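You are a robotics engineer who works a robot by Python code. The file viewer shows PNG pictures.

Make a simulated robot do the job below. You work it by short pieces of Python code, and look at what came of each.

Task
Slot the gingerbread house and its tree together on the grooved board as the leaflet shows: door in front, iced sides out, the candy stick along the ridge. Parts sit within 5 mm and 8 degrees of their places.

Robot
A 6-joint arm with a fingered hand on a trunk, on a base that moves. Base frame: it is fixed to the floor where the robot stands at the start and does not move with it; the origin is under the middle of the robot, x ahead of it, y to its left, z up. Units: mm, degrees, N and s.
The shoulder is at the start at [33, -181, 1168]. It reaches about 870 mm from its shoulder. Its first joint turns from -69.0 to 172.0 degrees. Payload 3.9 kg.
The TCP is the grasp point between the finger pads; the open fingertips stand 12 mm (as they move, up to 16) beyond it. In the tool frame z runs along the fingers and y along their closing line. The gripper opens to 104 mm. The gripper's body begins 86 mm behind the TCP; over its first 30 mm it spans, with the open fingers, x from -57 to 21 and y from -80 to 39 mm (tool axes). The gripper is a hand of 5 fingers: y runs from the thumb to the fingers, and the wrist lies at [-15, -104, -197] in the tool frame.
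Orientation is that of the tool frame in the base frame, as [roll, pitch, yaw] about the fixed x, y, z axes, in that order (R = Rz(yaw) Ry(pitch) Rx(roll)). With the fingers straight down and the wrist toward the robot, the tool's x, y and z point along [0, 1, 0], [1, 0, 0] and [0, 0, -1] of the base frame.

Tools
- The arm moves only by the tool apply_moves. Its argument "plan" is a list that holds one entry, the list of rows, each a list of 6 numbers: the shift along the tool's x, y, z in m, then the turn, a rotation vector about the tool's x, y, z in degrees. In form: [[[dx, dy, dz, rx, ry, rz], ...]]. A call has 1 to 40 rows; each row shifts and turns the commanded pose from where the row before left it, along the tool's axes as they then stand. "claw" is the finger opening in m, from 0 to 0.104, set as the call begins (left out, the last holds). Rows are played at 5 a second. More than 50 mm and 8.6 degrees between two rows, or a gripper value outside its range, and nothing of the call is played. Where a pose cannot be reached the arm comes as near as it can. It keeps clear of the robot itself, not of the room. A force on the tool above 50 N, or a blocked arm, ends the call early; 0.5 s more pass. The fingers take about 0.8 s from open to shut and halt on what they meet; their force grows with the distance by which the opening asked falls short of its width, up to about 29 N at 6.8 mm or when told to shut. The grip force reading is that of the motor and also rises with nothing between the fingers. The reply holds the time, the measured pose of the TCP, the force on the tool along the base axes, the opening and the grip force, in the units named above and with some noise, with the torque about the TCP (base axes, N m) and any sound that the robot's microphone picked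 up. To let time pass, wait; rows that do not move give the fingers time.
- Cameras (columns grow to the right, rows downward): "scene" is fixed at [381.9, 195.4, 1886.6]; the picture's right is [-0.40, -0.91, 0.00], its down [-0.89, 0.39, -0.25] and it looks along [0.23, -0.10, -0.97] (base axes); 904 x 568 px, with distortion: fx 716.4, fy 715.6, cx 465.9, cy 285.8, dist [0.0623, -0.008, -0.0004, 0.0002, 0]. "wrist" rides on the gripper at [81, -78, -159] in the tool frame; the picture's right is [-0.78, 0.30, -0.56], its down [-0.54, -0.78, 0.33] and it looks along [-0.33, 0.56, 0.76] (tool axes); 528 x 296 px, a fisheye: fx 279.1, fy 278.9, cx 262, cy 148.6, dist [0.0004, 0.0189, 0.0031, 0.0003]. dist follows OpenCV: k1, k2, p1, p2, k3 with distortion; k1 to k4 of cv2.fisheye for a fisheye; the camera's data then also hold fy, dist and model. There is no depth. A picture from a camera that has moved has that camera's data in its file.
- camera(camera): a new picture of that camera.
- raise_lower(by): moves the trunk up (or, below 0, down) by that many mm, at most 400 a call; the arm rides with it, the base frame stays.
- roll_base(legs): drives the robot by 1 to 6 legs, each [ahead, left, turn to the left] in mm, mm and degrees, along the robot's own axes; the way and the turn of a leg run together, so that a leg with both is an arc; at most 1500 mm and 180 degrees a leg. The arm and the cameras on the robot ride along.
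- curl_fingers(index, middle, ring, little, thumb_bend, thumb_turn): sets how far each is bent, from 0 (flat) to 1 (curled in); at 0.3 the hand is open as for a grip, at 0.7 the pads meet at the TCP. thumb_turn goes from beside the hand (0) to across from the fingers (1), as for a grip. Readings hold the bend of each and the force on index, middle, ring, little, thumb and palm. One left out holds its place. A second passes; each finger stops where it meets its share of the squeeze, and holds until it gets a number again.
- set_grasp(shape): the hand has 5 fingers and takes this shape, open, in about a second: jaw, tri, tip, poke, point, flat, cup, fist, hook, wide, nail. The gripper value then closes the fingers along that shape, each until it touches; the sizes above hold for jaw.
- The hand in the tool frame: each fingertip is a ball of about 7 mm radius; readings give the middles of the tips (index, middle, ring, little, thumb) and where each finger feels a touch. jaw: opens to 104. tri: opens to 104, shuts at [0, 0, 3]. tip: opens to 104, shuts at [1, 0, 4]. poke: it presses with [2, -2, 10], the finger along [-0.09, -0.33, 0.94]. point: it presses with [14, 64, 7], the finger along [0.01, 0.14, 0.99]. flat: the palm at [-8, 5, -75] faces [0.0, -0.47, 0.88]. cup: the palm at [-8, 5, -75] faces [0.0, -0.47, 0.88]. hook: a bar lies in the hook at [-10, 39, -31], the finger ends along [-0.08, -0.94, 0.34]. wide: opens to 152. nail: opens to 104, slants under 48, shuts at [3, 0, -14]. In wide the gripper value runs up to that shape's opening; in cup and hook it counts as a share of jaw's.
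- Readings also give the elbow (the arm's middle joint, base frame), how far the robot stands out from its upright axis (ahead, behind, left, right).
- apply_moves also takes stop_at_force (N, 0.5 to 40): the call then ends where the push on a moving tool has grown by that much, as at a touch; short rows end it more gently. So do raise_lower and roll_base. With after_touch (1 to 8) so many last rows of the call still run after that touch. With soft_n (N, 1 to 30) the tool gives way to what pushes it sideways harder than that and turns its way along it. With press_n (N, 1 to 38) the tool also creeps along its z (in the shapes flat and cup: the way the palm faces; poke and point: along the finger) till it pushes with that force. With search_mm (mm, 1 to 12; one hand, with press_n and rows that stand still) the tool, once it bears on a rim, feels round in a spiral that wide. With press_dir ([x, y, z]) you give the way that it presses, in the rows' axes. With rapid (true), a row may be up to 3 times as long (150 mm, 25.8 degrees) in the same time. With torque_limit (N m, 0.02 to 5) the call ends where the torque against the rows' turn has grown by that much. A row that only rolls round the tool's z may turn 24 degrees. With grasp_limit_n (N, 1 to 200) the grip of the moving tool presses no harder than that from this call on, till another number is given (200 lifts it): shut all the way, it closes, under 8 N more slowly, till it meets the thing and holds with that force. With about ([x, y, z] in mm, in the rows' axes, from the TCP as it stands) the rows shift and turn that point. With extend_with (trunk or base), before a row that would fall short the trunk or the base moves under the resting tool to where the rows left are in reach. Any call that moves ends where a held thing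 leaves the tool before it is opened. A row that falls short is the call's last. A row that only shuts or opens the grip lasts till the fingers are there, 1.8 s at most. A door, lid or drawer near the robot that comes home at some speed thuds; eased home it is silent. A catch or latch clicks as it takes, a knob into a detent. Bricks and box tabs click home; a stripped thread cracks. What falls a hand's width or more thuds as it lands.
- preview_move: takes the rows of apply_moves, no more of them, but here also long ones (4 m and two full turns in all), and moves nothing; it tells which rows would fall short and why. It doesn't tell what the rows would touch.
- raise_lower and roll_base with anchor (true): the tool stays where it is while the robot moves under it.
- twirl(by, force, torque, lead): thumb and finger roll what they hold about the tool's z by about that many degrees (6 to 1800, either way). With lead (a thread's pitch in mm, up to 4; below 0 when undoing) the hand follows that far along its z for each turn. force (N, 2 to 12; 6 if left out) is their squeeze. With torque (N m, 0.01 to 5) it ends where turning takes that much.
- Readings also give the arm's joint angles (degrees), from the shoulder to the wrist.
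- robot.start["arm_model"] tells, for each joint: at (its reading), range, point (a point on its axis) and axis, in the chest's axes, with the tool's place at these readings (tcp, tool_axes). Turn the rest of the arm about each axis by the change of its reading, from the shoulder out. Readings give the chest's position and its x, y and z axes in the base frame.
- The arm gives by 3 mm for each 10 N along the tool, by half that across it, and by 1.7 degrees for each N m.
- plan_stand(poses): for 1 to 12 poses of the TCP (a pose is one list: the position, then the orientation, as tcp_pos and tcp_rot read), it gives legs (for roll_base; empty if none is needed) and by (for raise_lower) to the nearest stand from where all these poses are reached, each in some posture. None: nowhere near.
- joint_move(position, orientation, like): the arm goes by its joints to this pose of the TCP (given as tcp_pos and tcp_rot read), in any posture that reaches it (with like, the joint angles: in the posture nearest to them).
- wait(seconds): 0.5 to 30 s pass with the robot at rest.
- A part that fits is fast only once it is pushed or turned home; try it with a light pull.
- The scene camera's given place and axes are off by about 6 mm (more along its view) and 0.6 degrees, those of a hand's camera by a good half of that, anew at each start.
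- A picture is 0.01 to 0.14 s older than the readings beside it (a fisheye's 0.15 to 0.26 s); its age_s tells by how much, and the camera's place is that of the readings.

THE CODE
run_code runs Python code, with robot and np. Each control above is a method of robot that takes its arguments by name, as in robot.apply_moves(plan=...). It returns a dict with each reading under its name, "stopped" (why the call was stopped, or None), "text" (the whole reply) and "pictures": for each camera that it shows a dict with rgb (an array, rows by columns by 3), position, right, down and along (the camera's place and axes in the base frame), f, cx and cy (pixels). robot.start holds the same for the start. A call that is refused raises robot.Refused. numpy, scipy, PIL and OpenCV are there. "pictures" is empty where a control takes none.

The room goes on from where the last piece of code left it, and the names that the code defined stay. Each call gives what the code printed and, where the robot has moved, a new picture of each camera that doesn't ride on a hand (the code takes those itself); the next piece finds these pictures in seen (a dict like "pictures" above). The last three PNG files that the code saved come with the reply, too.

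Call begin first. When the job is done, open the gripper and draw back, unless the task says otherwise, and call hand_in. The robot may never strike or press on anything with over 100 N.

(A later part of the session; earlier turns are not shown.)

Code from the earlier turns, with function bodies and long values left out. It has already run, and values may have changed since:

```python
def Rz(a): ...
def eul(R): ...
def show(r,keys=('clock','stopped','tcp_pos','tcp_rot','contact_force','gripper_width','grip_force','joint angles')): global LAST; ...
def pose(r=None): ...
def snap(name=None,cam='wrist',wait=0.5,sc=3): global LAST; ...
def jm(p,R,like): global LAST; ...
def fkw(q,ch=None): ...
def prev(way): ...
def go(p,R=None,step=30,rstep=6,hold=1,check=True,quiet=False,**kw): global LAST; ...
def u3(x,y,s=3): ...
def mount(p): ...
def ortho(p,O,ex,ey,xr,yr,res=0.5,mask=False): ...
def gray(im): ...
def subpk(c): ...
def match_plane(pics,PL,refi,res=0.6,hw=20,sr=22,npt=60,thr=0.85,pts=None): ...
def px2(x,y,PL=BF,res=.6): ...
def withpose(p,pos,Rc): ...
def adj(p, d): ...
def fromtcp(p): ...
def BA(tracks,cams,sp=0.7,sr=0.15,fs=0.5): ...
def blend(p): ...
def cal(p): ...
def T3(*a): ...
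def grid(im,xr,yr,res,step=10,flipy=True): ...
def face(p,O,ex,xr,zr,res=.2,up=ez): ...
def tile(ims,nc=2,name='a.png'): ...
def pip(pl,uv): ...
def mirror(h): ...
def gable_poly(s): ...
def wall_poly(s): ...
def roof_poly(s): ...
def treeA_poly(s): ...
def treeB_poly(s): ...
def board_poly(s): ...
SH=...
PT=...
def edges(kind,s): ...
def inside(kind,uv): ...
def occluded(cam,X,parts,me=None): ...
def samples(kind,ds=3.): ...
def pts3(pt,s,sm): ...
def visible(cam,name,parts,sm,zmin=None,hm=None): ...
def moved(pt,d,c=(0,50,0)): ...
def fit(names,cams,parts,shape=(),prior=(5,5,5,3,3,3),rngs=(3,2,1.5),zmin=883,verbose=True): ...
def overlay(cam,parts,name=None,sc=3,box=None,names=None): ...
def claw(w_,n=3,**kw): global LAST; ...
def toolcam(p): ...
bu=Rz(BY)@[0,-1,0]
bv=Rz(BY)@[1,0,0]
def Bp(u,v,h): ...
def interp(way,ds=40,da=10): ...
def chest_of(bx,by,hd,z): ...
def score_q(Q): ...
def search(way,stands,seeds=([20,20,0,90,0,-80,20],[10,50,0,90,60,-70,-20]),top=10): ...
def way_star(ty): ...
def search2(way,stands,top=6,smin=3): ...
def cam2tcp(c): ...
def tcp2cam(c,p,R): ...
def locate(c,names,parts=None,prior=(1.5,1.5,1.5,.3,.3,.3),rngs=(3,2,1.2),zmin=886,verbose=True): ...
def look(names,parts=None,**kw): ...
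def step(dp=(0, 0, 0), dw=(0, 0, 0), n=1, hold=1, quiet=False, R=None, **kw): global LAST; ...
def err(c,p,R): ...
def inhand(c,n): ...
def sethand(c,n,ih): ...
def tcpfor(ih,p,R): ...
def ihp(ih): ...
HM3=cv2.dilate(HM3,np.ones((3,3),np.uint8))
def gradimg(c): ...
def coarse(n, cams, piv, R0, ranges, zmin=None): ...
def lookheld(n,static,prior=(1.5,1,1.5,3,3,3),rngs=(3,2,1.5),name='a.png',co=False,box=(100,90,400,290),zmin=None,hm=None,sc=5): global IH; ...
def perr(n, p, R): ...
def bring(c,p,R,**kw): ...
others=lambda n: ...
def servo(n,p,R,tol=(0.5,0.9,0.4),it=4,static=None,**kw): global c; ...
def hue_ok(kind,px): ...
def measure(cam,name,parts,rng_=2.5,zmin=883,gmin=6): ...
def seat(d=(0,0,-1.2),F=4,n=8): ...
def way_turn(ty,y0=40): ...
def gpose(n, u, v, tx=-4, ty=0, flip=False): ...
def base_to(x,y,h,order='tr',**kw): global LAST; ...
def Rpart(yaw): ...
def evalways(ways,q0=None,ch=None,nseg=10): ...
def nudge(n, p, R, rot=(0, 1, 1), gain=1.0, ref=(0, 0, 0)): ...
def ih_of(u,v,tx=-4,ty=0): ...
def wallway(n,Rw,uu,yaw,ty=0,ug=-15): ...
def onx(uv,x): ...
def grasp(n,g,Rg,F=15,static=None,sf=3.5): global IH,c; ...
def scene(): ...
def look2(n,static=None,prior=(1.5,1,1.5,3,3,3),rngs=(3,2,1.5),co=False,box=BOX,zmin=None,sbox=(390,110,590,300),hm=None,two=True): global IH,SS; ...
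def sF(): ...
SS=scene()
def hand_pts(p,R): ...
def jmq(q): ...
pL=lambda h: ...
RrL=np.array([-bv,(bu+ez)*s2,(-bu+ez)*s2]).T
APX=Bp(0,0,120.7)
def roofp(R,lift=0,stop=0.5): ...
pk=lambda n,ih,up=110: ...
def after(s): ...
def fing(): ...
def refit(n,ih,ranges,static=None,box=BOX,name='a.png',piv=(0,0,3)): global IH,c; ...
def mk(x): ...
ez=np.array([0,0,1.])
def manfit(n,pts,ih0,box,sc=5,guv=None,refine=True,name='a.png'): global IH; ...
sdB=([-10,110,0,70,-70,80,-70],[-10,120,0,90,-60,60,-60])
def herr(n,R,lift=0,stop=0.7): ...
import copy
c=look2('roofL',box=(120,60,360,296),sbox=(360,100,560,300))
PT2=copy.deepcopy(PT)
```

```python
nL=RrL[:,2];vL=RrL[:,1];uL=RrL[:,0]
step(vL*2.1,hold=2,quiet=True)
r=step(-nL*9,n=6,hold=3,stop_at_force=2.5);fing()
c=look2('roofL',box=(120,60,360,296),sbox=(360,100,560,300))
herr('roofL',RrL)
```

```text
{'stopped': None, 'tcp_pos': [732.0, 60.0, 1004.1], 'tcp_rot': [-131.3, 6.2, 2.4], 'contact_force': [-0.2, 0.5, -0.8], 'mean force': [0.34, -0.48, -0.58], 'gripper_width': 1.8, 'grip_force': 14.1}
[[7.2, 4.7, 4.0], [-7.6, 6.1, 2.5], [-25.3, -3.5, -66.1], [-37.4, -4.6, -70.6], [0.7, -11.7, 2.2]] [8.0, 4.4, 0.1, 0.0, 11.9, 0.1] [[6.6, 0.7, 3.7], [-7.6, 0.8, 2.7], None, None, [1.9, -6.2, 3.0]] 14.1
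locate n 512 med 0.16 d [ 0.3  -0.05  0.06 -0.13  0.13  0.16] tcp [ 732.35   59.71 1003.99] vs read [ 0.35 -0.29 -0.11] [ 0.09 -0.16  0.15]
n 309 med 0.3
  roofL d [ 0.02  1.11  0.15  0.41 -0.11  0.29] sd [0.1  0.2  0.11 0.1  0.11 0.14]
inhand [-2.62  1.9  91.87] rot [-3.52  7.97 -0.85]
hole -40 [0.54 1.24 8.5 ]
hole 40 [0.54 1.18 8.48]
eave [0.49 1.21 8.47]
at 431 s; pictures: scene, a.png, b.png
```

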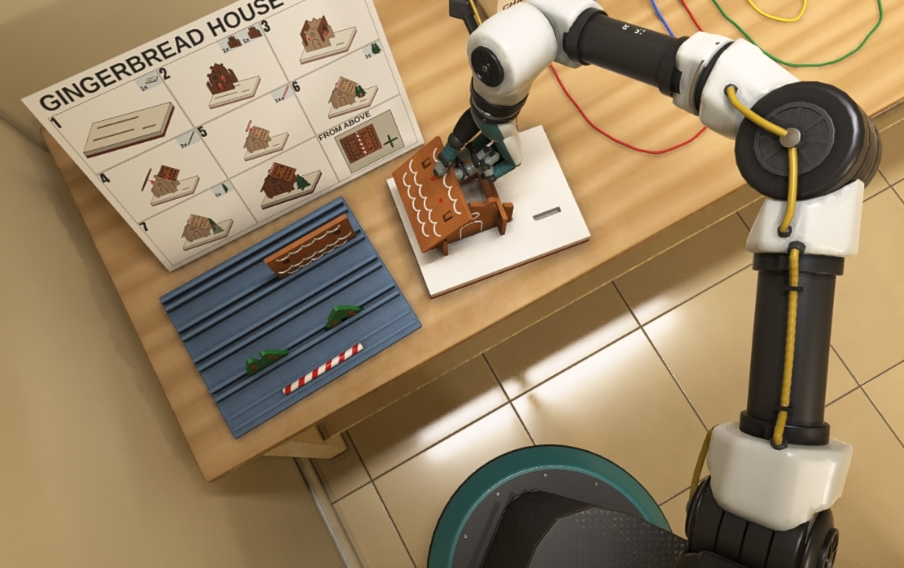

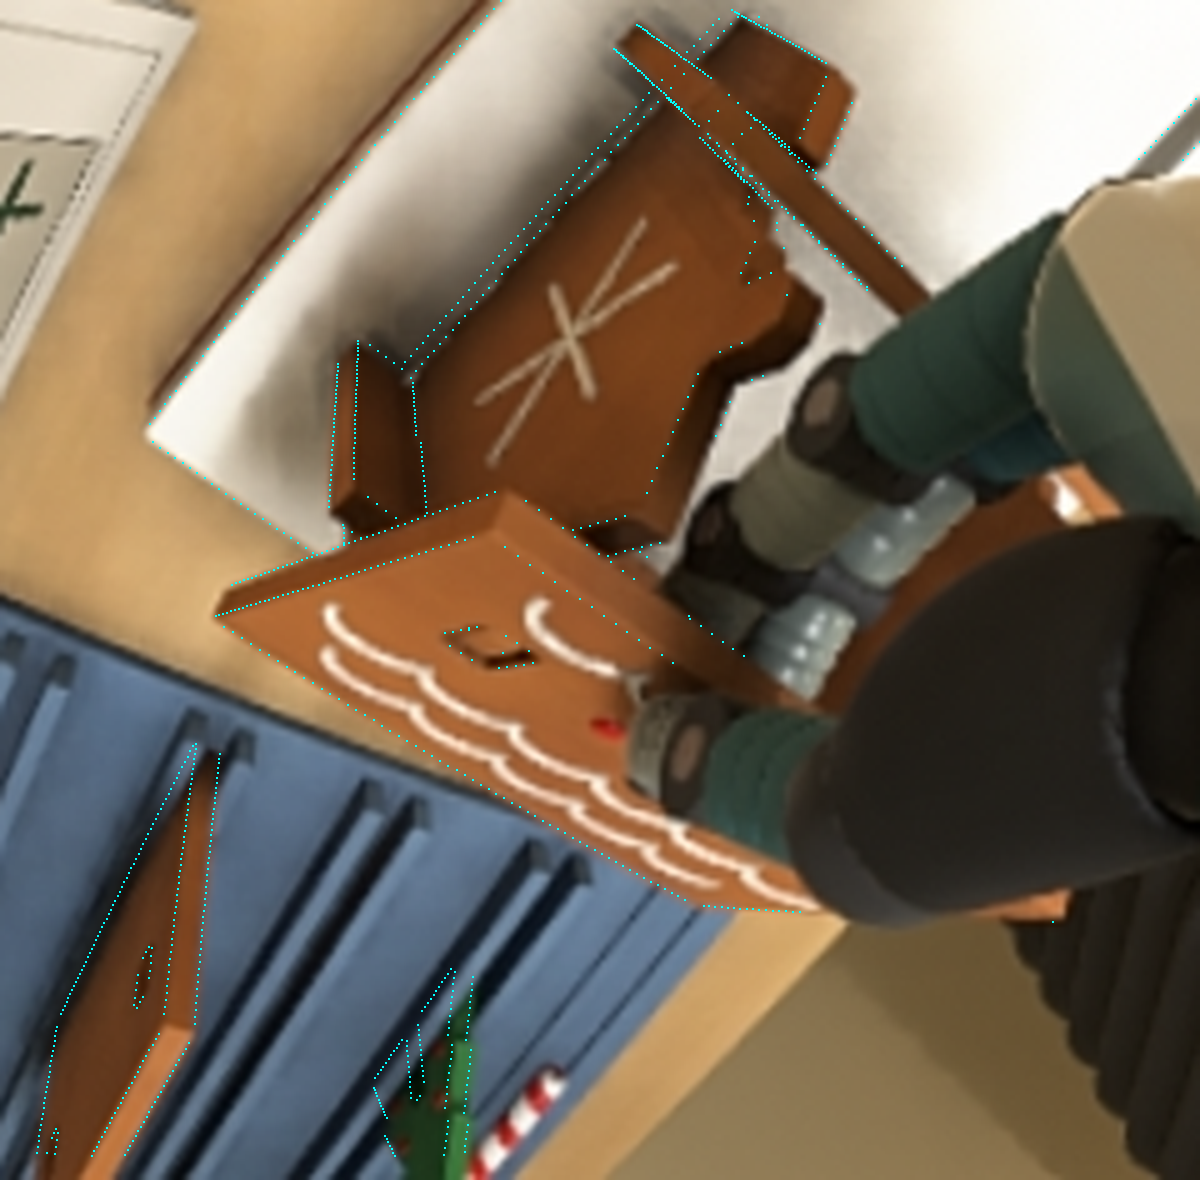

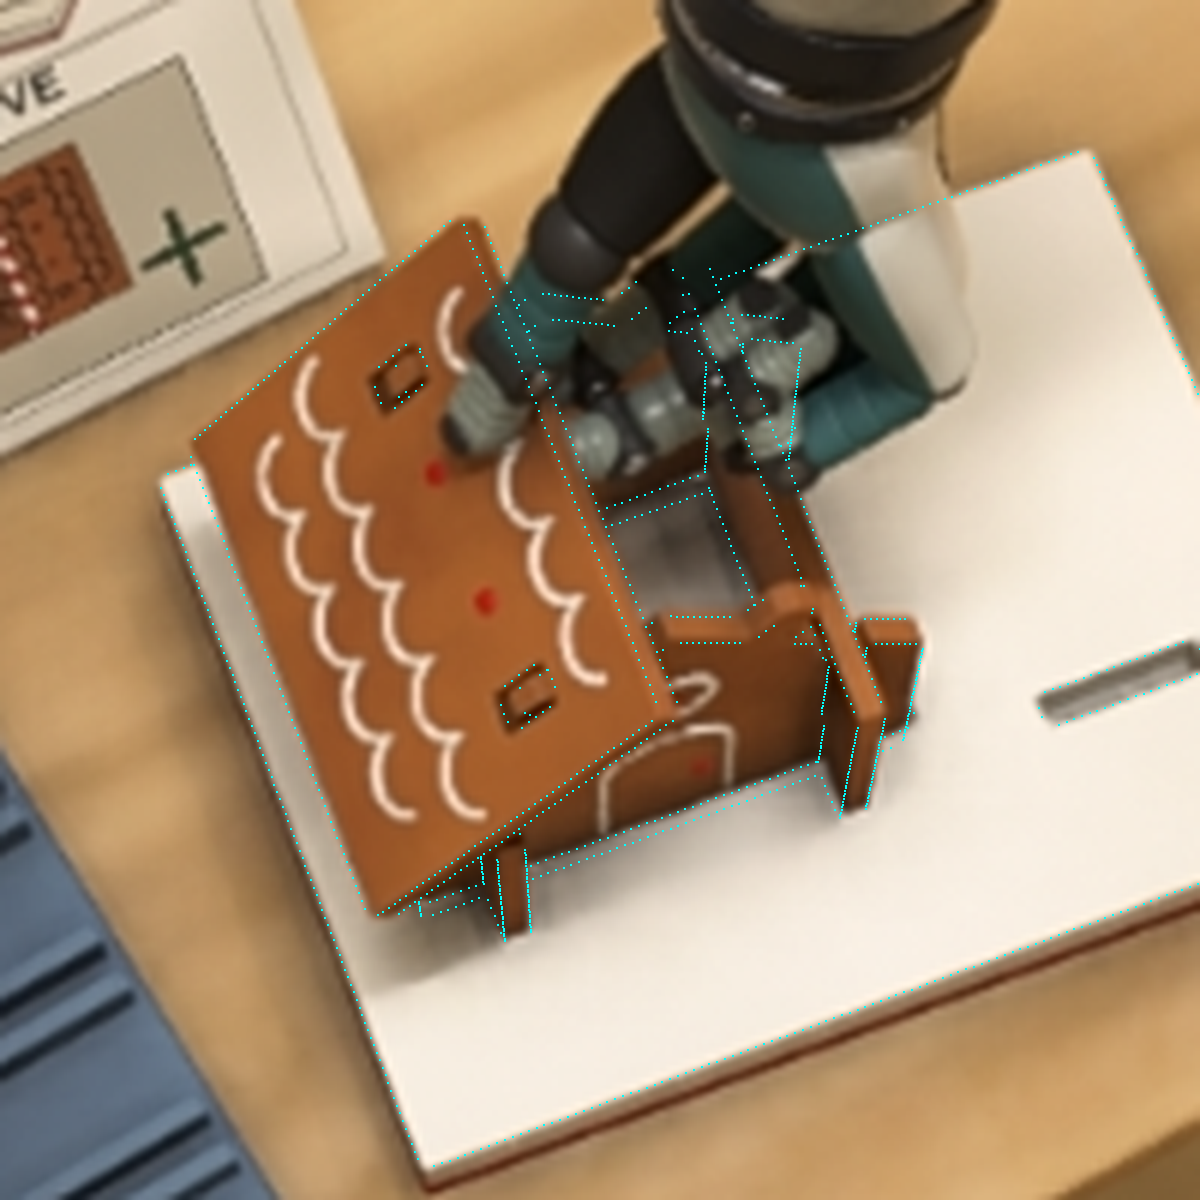

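```python
r=step(-nL*7-vL*1.0,n=6,hold=3,stop_at_force=2.5);fing()
c=look2('roofL',box=(120,60,360,296),sbox=(360,100,560,300))
herr('roofL',RrL)
if not r['stopped']:
    r=step(-nL*3,n=5,hold=3,stop_at_force=2);fing()
    c=look2('roofL',box=(120,60,360,296),sbox=(360,100,560,300))
    herr('roofL',RrL)
```

```text
{'stopped': None, 'tcp_pos': [732.3, 55.9, 1000.1], 'tcp_rot': [-131.3, 6.2, 2.4], 'contact_force': [-0.7, 0.1, 0.8], 'mean force': [-0.02, -0.12, 1.09], 'gripper_width': 1.8, 'grip_force': 14.4}
[[7.1, 5.1, 2.5], [-7.6, 6.1, 2.5], [-25.3, -3.5, -66.1], [-37.4, -4.6, -70.6], [2.2, -11.2, 2.7]] [7.9, 4.0, 0.0, 0.1, 13.1, 0.0] [[6.8, 1.8, 4.2], [-8.3, 1.2, 2.8], None, None, [2.0, -6.1, 2.4]] 14.4
locate n 466 med 0.17 d [ 0.05 -0.35  0.74 -0.    0.02  0.16] tcp [731.5   55.08 999.01] vs read [-0.8  -0.82 -1.09] [ 0.12 -0.05  0.18]
n 302 med 0.29
  roofL d [ 0.    0.44 -0.04  1.03 -0.71  0.05] sd [0.1  0.2  0.11 0.09 0.11 0.14]
inhand [-2.72  2.82 91.38] rot [-4.5   7.95 -0.07]
hole -40 [1.2  1.38 1.43]
hole 40 [1.19 1.52 2.48]
eave [1.33 1.46 0.76]
{'stopped': "stopped in row 3: the force on the tool changed by as much as was asked; the commanded pose now lies on the row's line, as far along as the tool got", 'tcp_pos': [732.4, 55.7, 999.7], 'tcp_rot': [-131.3, 6.2, 2.4], 'contact_force': [0.2, -0.4, 0.7], 'mean force': None, 'gripper_width': 1.5, 'grip_force': 14.8}
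[[7.1, 5.1, 2.5], [-8.0, 5.3, 2.3], [-25.3, -3.5, -66.1], [-37.4, -4.6, -70.6], [0.6, -12.3, 3.6]] [8.2, 4.1, 0.0, 0.0, 13.0, 0.0] [[6.6, -0.8, 3.9], [-8.1, -0.1, 2.8], None, None, [1.3, -7.4, 2.9]] 14.8
locate n 463 med 0.17 d [ 0.11 -0.44  0.72  0.01  0.02  0.16] tcp [731.54  54.9  998.78] vs read [-0.76 -0.9  -1.02] [ 0.13 -0.04  0.17]
n 300 med 0.28
  roofL d [ 0.02  0.2   0.29 -0.03  0.1   0.08] sd [0.1  0.2  0.11 0.09 0.11 0.14]
inhand [-2.83  2.49 91.22] rot [-4.47  7.87 -0.17]
hole -40 [1.14 1.49 1.49]
hole 40 [1.13 1.74 2.42]
eave [1.37 1.62 0.81]
at 436 s; pictures: scene, a.png, b.png
```

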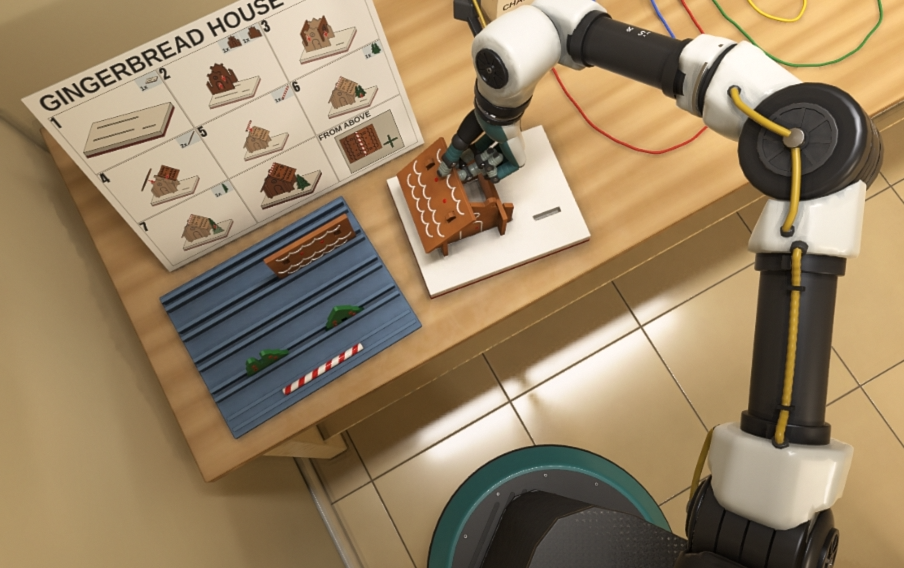

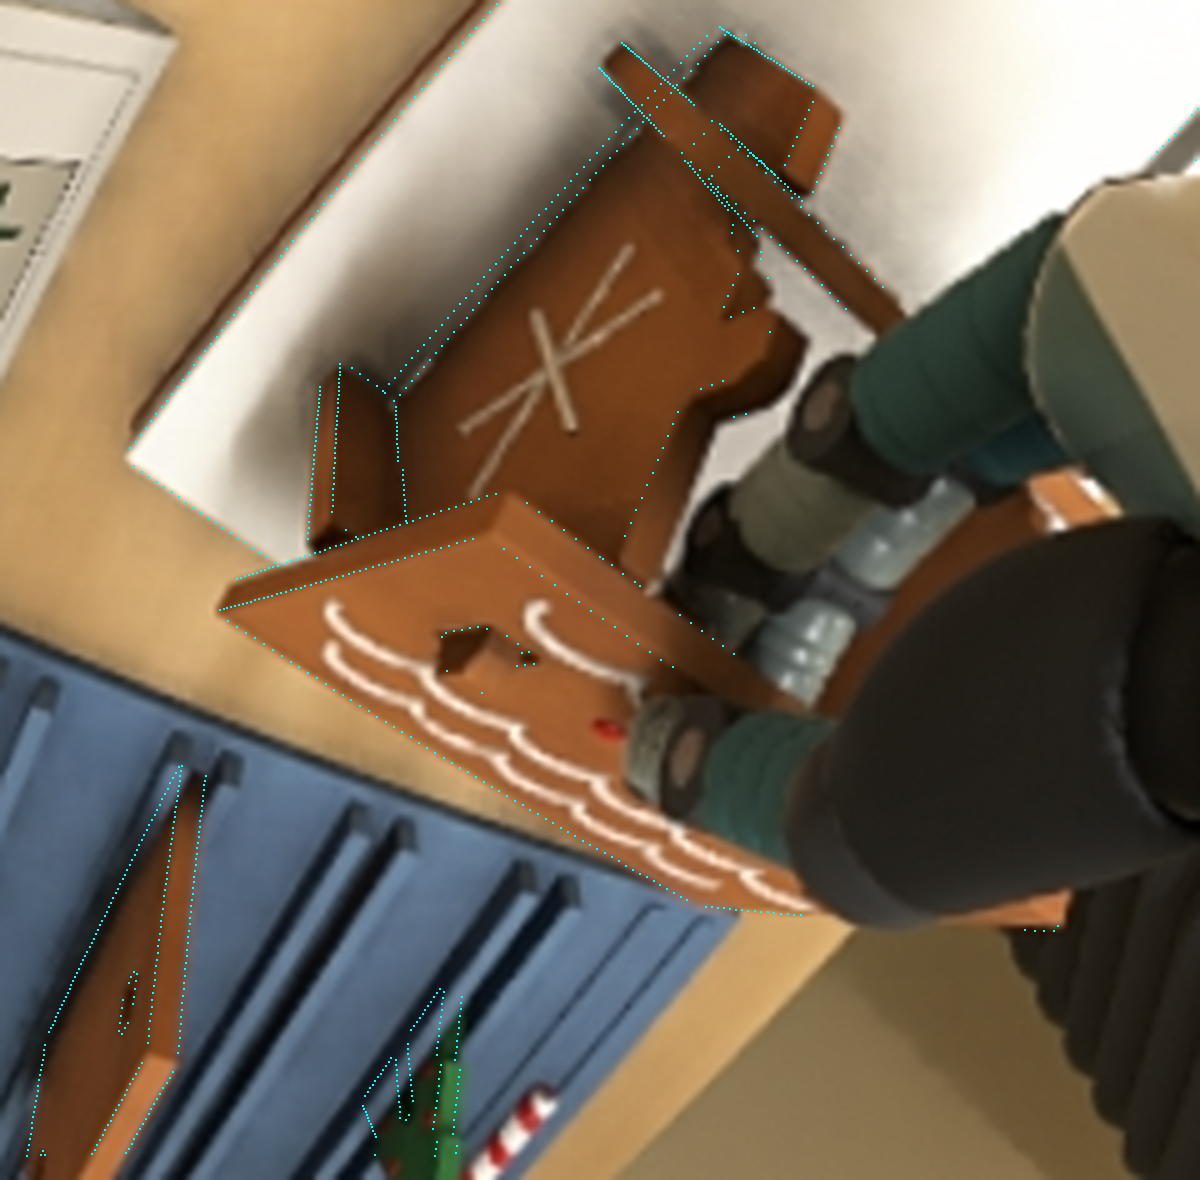

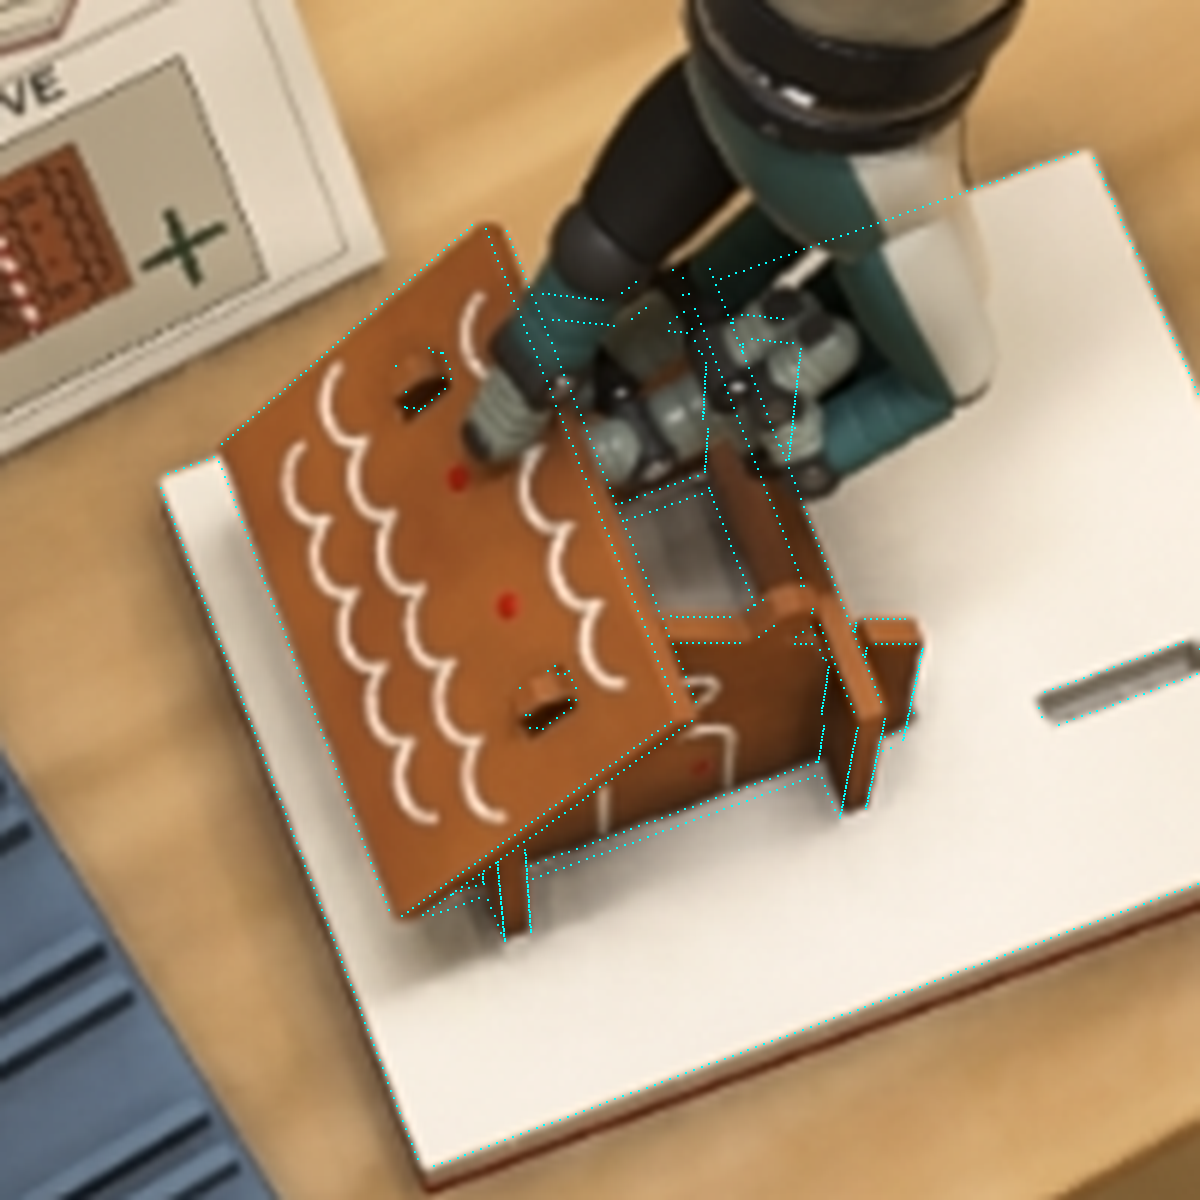

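```python
LAST=robot.apply_moves(plan=[[[0]*6]*3],grasp_limit_n=5);fing();show(LAST,('tcp_pos','mean force'))
claw(17,n=5);fing();show(LAST,('tcp_pos','mean force'))
c=cal(snap());c['hm']=HM3;c=locate(c,others('roofL'));SS=scene()
PT['roofL'].update(p=roofp(RrL,0,1.5),R=RrL.copy())
fit(['roofL'],[c,SS],PT,prior=(1.5,1.5,1.5,2,2,2),zmin=None,rngs=(3,2,1.5));herr('roofL',RrL)
overlay(c,PT,'a.png',5,(120,60,360,296));overlay(SS,PT,'b.png',6,(360,100,560,300))
```

```text
[[8.7, 4.9, 3.1], [-8.6, 6.0, 2.0], [-25.3, -3.5, -66.1], [-37.4, -4.6, -70.6], [1.7, -12.1, 2.6]] [4.6, 1.3, 0.0, 0.1, 6.1, 0.0] [[8.6, 2.0, 3.8], [-8.5, 0.6, 3.4], None, None, [2.2, -7.0, 2.8]] 5.0
{'tcp_pos': [732.4, 56.2, 999.9], 'mean force': [0.38, -0.66, 0.78]}
w 17.0 F 0.0 [0.0, 0.1, 0.0, 0.0, 0.0, 0.0] [[8.2, 14.9, 3.4], [-8.9, 16.2, 4.0], [-25.7, -7.0, -56.1], [-36.1, -7.9, -61.9], [-0.2, -17.1, 2.7]] [-0.8, 0.0, -0.4] None
[[8.2, 14.9, 3.4], [-8.9, 16.2, 4.0], [-25.7, -7.0, -56.1], [-36.1, -7.9, -61.9], [-0.2, -17.1, 2.7]] [0.0, 0.1, 0.0, 0.0, 0.0, 0.0] None 0.0
{'tcp_pos': [732.4, 56.2, 999.7], 'mean force': [0.16, -0.15, 0.31]}
locate n 459 med 0.2 d [ 1.34 -0.38  0.62 -0.02  0.24  0.15] tcp [731.31  54.91 998.8 ] vs read [-1.09 -1.29 -0.9 ] [ 0.23 -0.21  0.09]
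n 286 med 0.19
  roofL d [ 0.85  2.58  1.71  0.85 -0.42  0.13] sd [0.1  0.2  0.13 0.09 0.14 0.14]
hole -40 [0.81 1.69 1.67]
hole 40 [0.81 1.87 2.25]
eave [0.97 1.79 0.97]
at 439 s; pictures: scene, a.png, b.png
```

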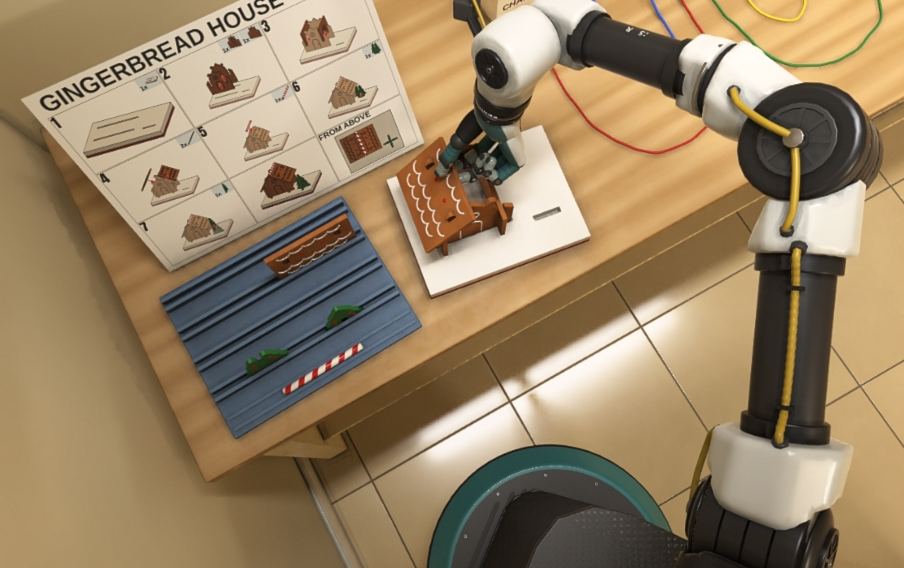

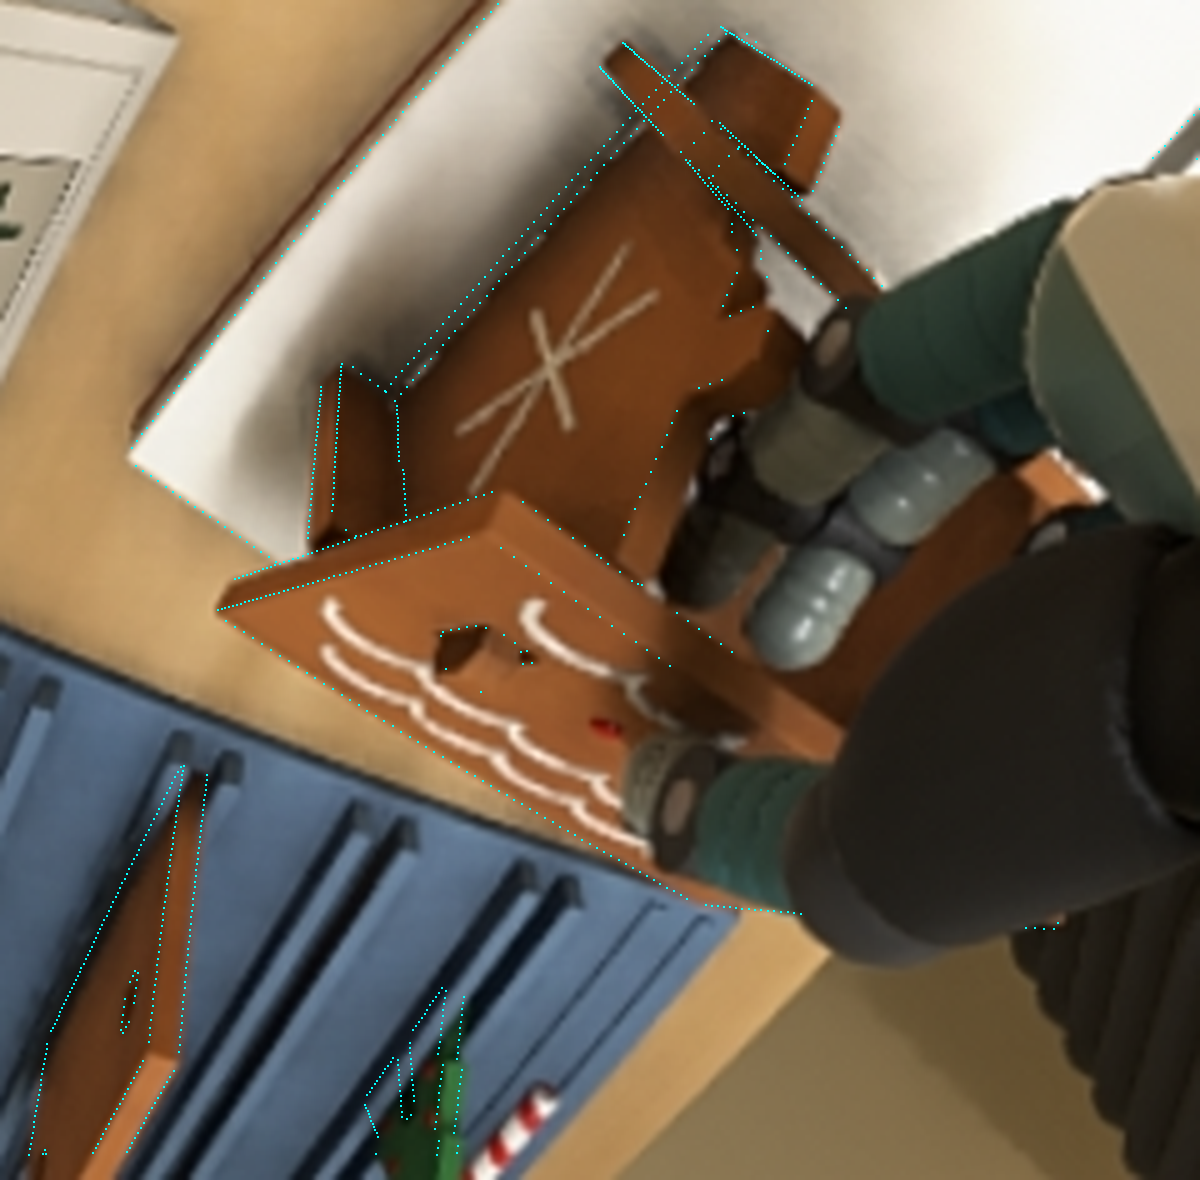

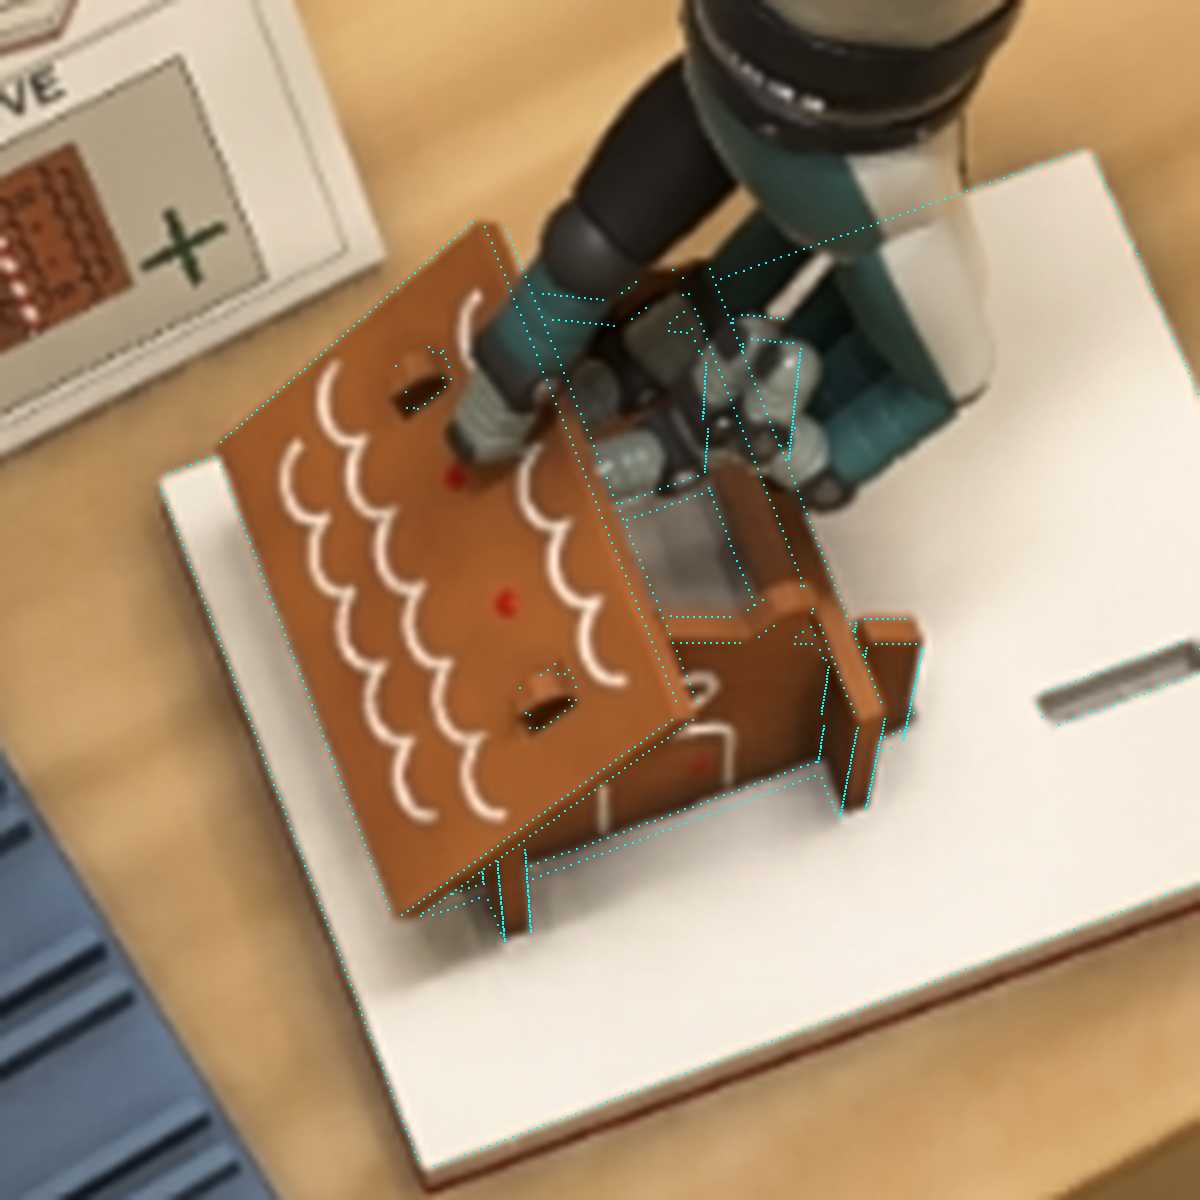

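```python
r=step(vL*24+uL*2,n=8,hold=1,stop_at_force=2.5);fing()
assert not r['stopped']
r=step(vL*15+ez*35,n=5,hold=2,stop_at_force=3)
def seepart(n,static=None,box=(120,60,360,296),sbox=(360,100,560,300),hm=None,two=True,prior=(1.5,1.5,1.5,2,2,2),zmin=None):
    global c,SS
    c=cal(snap());c['hm']=HM3 if hm is None else hm;c=locate(c,static or others(n));SS=scene()
    fit([n],[c,SS] if two else [c],PT,prior=prior,zmin=zmin,rngs=(3,2,1.5))
    overlay(c,PT,'a.png',5,box);overlay(SS,PT,'b.png',6,sbox)
seepart('roofL');herr('roofL',RrL)
```

```text
{'stopped': None, 'tcp_pos': [728.6, 39.7, 1016.5], 'tcp_rot': [-131.1, 6.2, 2.6], 'contact_force': [0.4, -0.3, -0.1], 'mean force': None, 'gripper_width': 17.0, 'grip_force': 0.1}
[[8.2, 14.9, 3.4], [-8.9, 16.2, 4.0], [-25.7, -7.0, -56.1], [-36.1, -7.9, -61.9], [-0.2, -17.1, 2.7]] [0.1, 0.1, 0.0, 0.0, 0.1, 0.0] None 0.1
{'stopped': None, 'tcp_pos': [726.4, 29.3, 1061.3], 'tcp_rot': [-131.2, 6.1, 2.4], 'contact_force': [-0.6, -0.7, 0.2], 'mean force': [-0.25, 0.37, -0.34], 'gripper_width': 17.0, 'grip_force': 0.0}
locate n 522 med 0.16 d [ 1.56 -1.1   0.46 -0.02  0.25  0.11] tcp [ 725.69   27.67 1060.39] vs read [-0.61 -1.73 -0.81] [ 0.16 -0.15  0.03]
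n 324 med 0.21
  roofL d [-0.04 -0.34 -0.38  0.1   0.14 -0.47] sd [0.09 0.21 0.12 0.09 0.13 0.15]
hole -40 [0.92 1.68 1.42]
hole 40 [0.92 1.21 1.79]
eave [0.53 1.45 0.49]
at 444 s; pictures: scene, a.png, b.png
```

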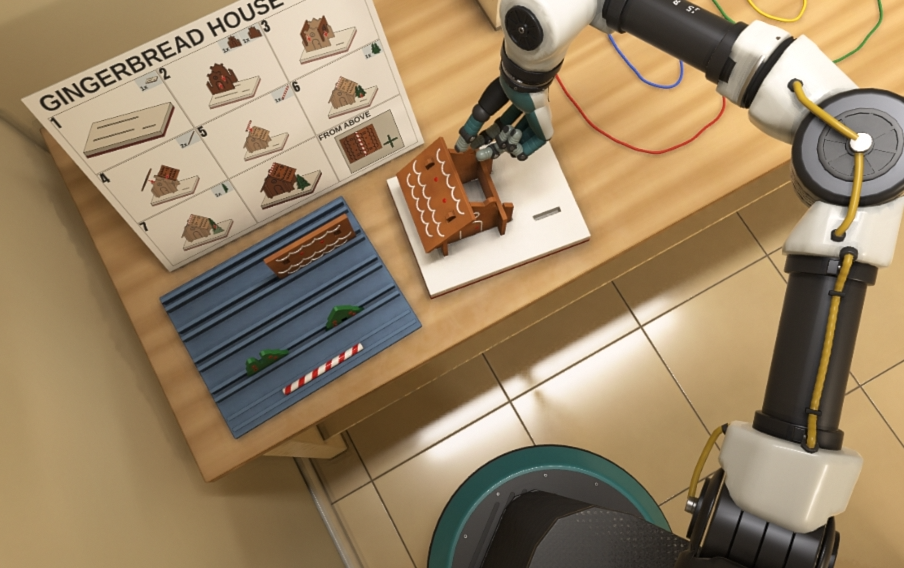

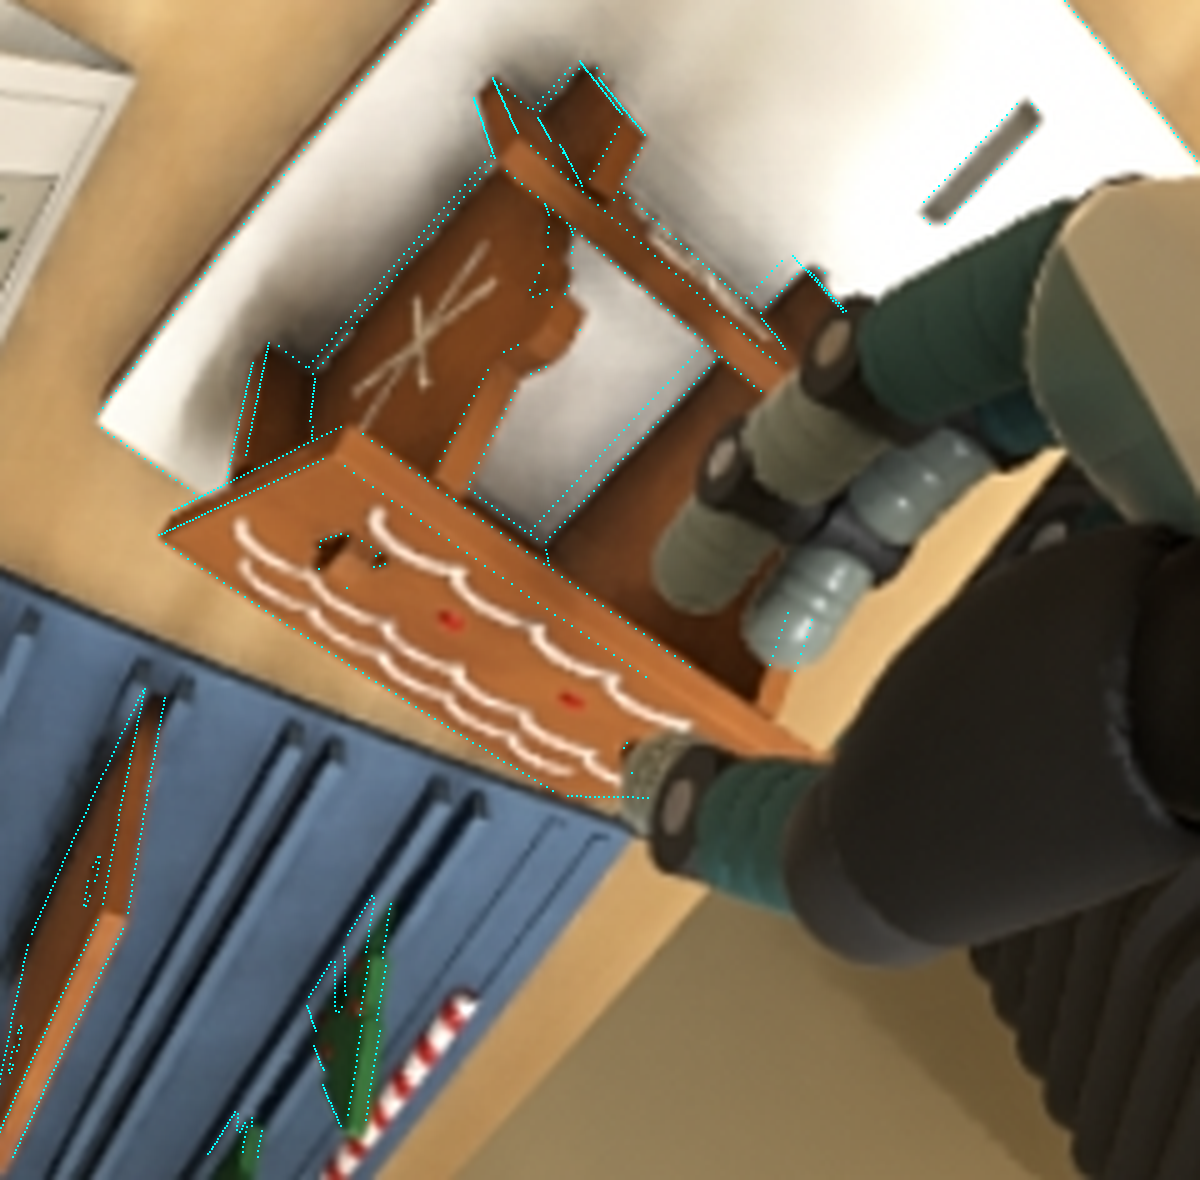

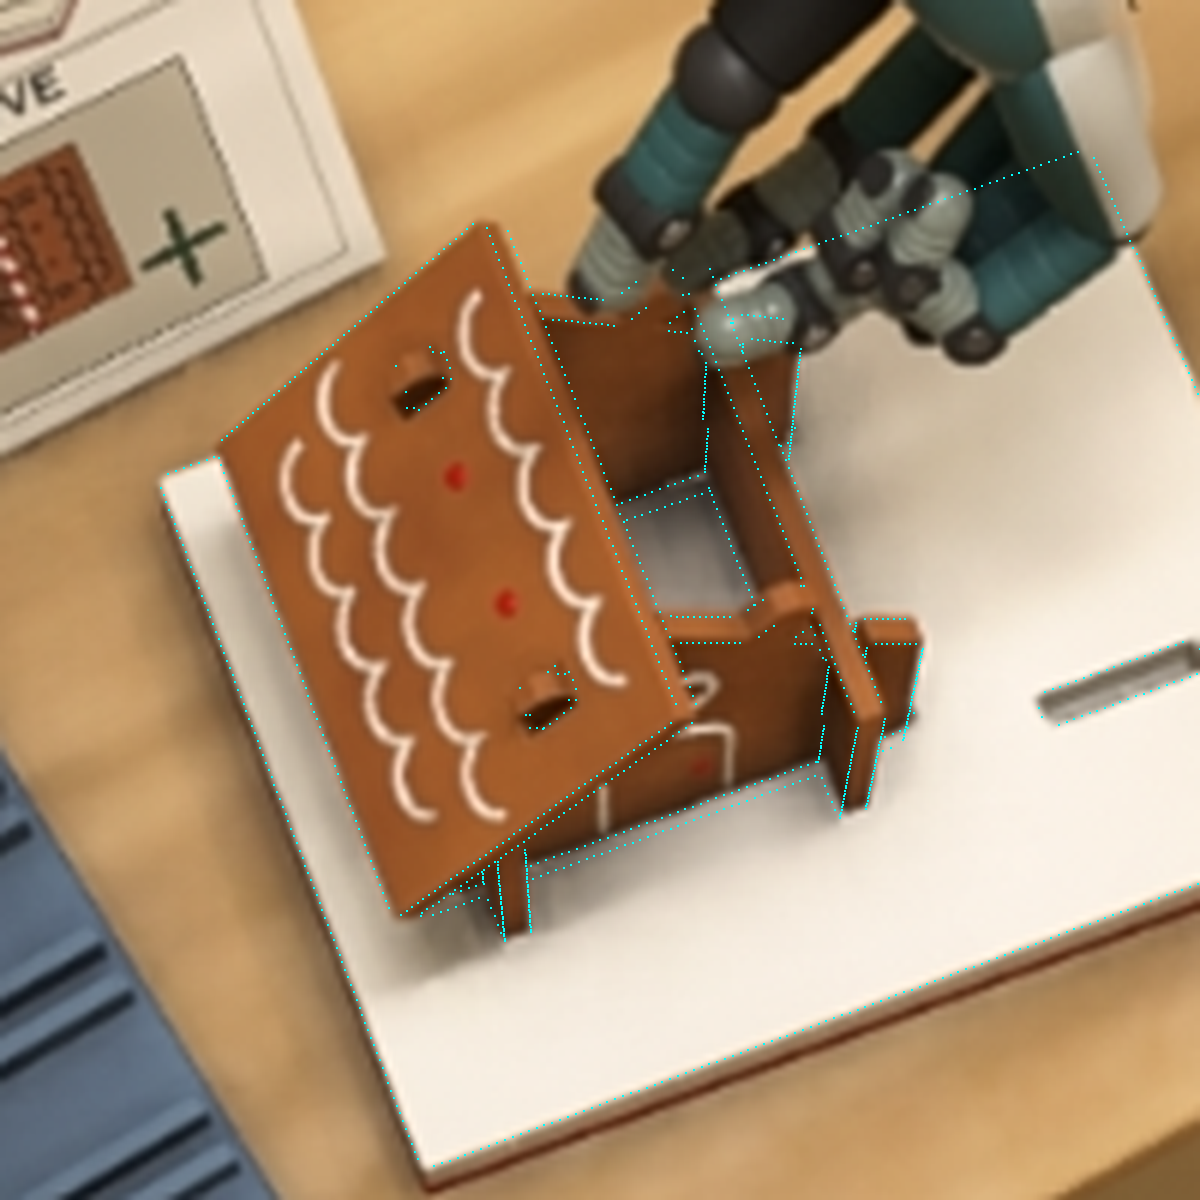

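```python
RR0=PT['roofR']['R'].copy();pR0=PT['roofR']['p'].copy()
ru=RR0[:,0]
Rturn=RR0@Rz(-90)
print(Rturn)
ihA=ih_of(0,86,-4,-45);ihB=ih_of(-54,69,-4,-90)
def turned(s):  # centre of the standing edge at s mm to the left of the old place
    return pR0-ru*s+ez*(61.5)-Rturn[:,1]*49.5
def wayR(s):
    a,Ra=tcpfor(ihA,pR0,RR0);b,Rb=tcpfor(ihA,turned(s),Rturn);d,Rd=tcpfor(ihB,turned(s),Rturn)
    return [(a-Ra[:,2]*40,Ra),(a,Ra),(a+ez*60,Ra),(b+ez*70,Rb),(b,Rb),(b-Rb[:,2]*40,Rb),(d+ez*30,Rd),(d,Rd),(d+ez*100,Rd)]
for p_,R_ in wayR(50): print(p_,eul(R_))
stands=[(x,y,h,z) for x in (30,80,130,180) for y in (0,60,120,170) for h in (20,35,50,65,80) for z in (1250,1323)]
sdA=([30,10,0,95,-10,-90,30],[10,50,0,90,60,-70,-20],[20,30,0,90,-30,-60,60])
for s in (0,60):
    print('A',s);rA=search(wayR(s),stands,seeds=sdA,top=6)
    print('B',s);rB=search(wayR(s),stands,seeds=sdB,top=3)
```

```text
[[ 0.    0.14 -0.99]
 [ 0.   -0.99 -0.14]
 [-1.   -0.   -0.  ]]
[725.98 295.76 981.94] [175.72  45.    97.99]
[732.86 268.24 953.74] [175.72  45.    97.99]
[ 732.86  268.24 1013.74] [175.72  45.    97.99]
[731.73 278.21 999.24] [175.72 -45.    98.39]
[731.73 278.21 929.24] [175.72 -45.    98.39]
[732.89 249.87 957.44] [175.72 -45.    98.39]
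[ 728.87  296.73 1013.96] [175.8   -0.    98.19]
[728.87 296.73 983.96] [175.8   -0.    98.19]
[ 728.87  296.73 1083.96] [175.8   -0.    98.19]
A 0
(30, 170, 50, 1323) 16.8 [ 39.   7.  54. -51. -81.  24.] [ 27.  35.  98.   9. -93.  38.]
(80, 0, 65, 1323) 15.4 [ 50.   7.  33. -53. -86.  39.] [  30.   30.   96.   -3. -100.   46.]
(30, 120, 50, 1323) 13.1 [ 48.   3.  38. -56. -78.  31.] [ 35.  25.  91.  -1. -92.  33.]
(30, 120, 50, 1250) 12.4 [ 50.   3.  53. -54. -86.  18.] [  45.   27.   94.    1. -103.   30.]
(80, 170, 50, 1323) 11.7 [ 32.   3.  66. -54. -86.  21.] [ 21.  35. 110.   8. -99.  42.]
(130, 0, 65, 1323) 9.5 [ 43.   3.  47. -55. -93.  35.] [  27.   25.  105.   -9. -105.   46.]
B 0
(30, 0, 20, 1250) -99.0 [ -70.  162.   54.  -48.   56. -115.] [ -57.  162.   61.  -21.   22. -137.]
(30, 0, 20, 1323) -99.0 [ -81.  162.   49.  -53.   58. -111.] [ -67.  162.   57.  -30.   19. -129.]
(30, 0, 35, 1250) -99.0 [ -79.  162.   33.  -57.   70. -128.] [ -57.  162.   56.  -34.   31. -132.]
A 60
(30, 60, 65, 1323) 21.0 [ 45.  15.  42. -47. -84.  33.] [ 33.  33.  87.  -1. -94.  45.]
(80, 0, 65, 1323) 17.3 [ 50.   7.  33. -53. -86.  39.] [ 39.  20.  85. -14. -96.  43.]
(30, 170, 50, 1323) 16.8 [ 39.   7.  54. -51. -81.  24.] [ 35.  23.  91.  -3. -93.  33.]
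(30, 0, 65, 1250) 16.7 [ 59.  12.  33. -51. -87.  31.] [ 52.  25.  78. -10. -98.  37.]
(80, 60, 65, 1323) 14.3 [ 37.  11.  56. -49. -91.  30.] [  29.   29.   98.   -4. -101.   47.]
(30, 120, 50, 1250) 13.4 [ 50.   3.  53. -54. -86.  18.] [  51.   16.   86.  -10. -100.   28.]
B 60
(30, 0, 20, 1250) -99.0 [ -70.  162.   54.  -48.   56. -115.] [ -57.  162.   61.  -20.   22. -132.]
(30, 0, 20, 1323) -99.0 [ -81.  162.   49.  -53.   58. -111.] [ -68.  162.   57.  -29.   20. -123.]
(30, 0, 35, 1250) -99.0 [ -79.  162.   33.  -57.   70. -128.] [ -60.  162.   50.  -31.   34. -130.]
at 444 s; pictures: none, as the robot has not moved
```

```python
pr,Rr=pose()
go(pr+[-25,0,60],Rr,step=25,hold=0,quiet=True)
LAST=robot.raise_lower(by=float(1323-LAST['chest position'][2]));show(LAST,('stopped','tcp_pos','chest position','joint angles'))
base_to(25,96,41)
legs=[[-10.5,131,0,107,-80,72,-79],[-9.8,121,0,105,-68,37,-45],[-9.6,96,0,102,-39,-46,32],[31,21,0,101,1,-96,27]]
q0=np.array(LAST['joint angles'])
for q in legs:
    q=np.array(q,float);P=np.array([fkw(q0+(q-q0)*k)[0] for k in np.linspace(0,1,9)]);print(P.min(0),P.max(0));q0=q
```

```text
{'stopped': None, 'tcp_pos': [702.7, 27.7, 1223.1], 'chest position': [65.0, 78.7, 1324.0], 'joint angles': [-10.2, 111.0, 0.0, 75.6, -54.1, 85.2, -64.3]}
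{'stopped': None, 'tcp_pos': [642.2, 13.8, 1223.0], 'tcp_rot': [-131.1, 6.1, 1.2], 'robot x, y, heading': [25.2, 101.6, 41.1], 'chest position': [5.6, 77.5, 1324.1], 'joint angles': [-10.2, 111.1, 0.0, 75.5, -54.0, 85.4, -64.4], 'contact_force': [-0.8, 0.3, -0.3]}
[ 561.85   16.84 1197.96] [ 638.17   42.94 1226.3 ]
[ 561.85   42.94 1196.14] [ 611.14  180.63 1244.66]
[ 611.14   28.68 1244.66] [ 778.61  209.48 1414.64]
[ 689.65  -92.73 1080.49] [ 793.94  152.94 1410.15]
at 449 s; pictures: scene
```

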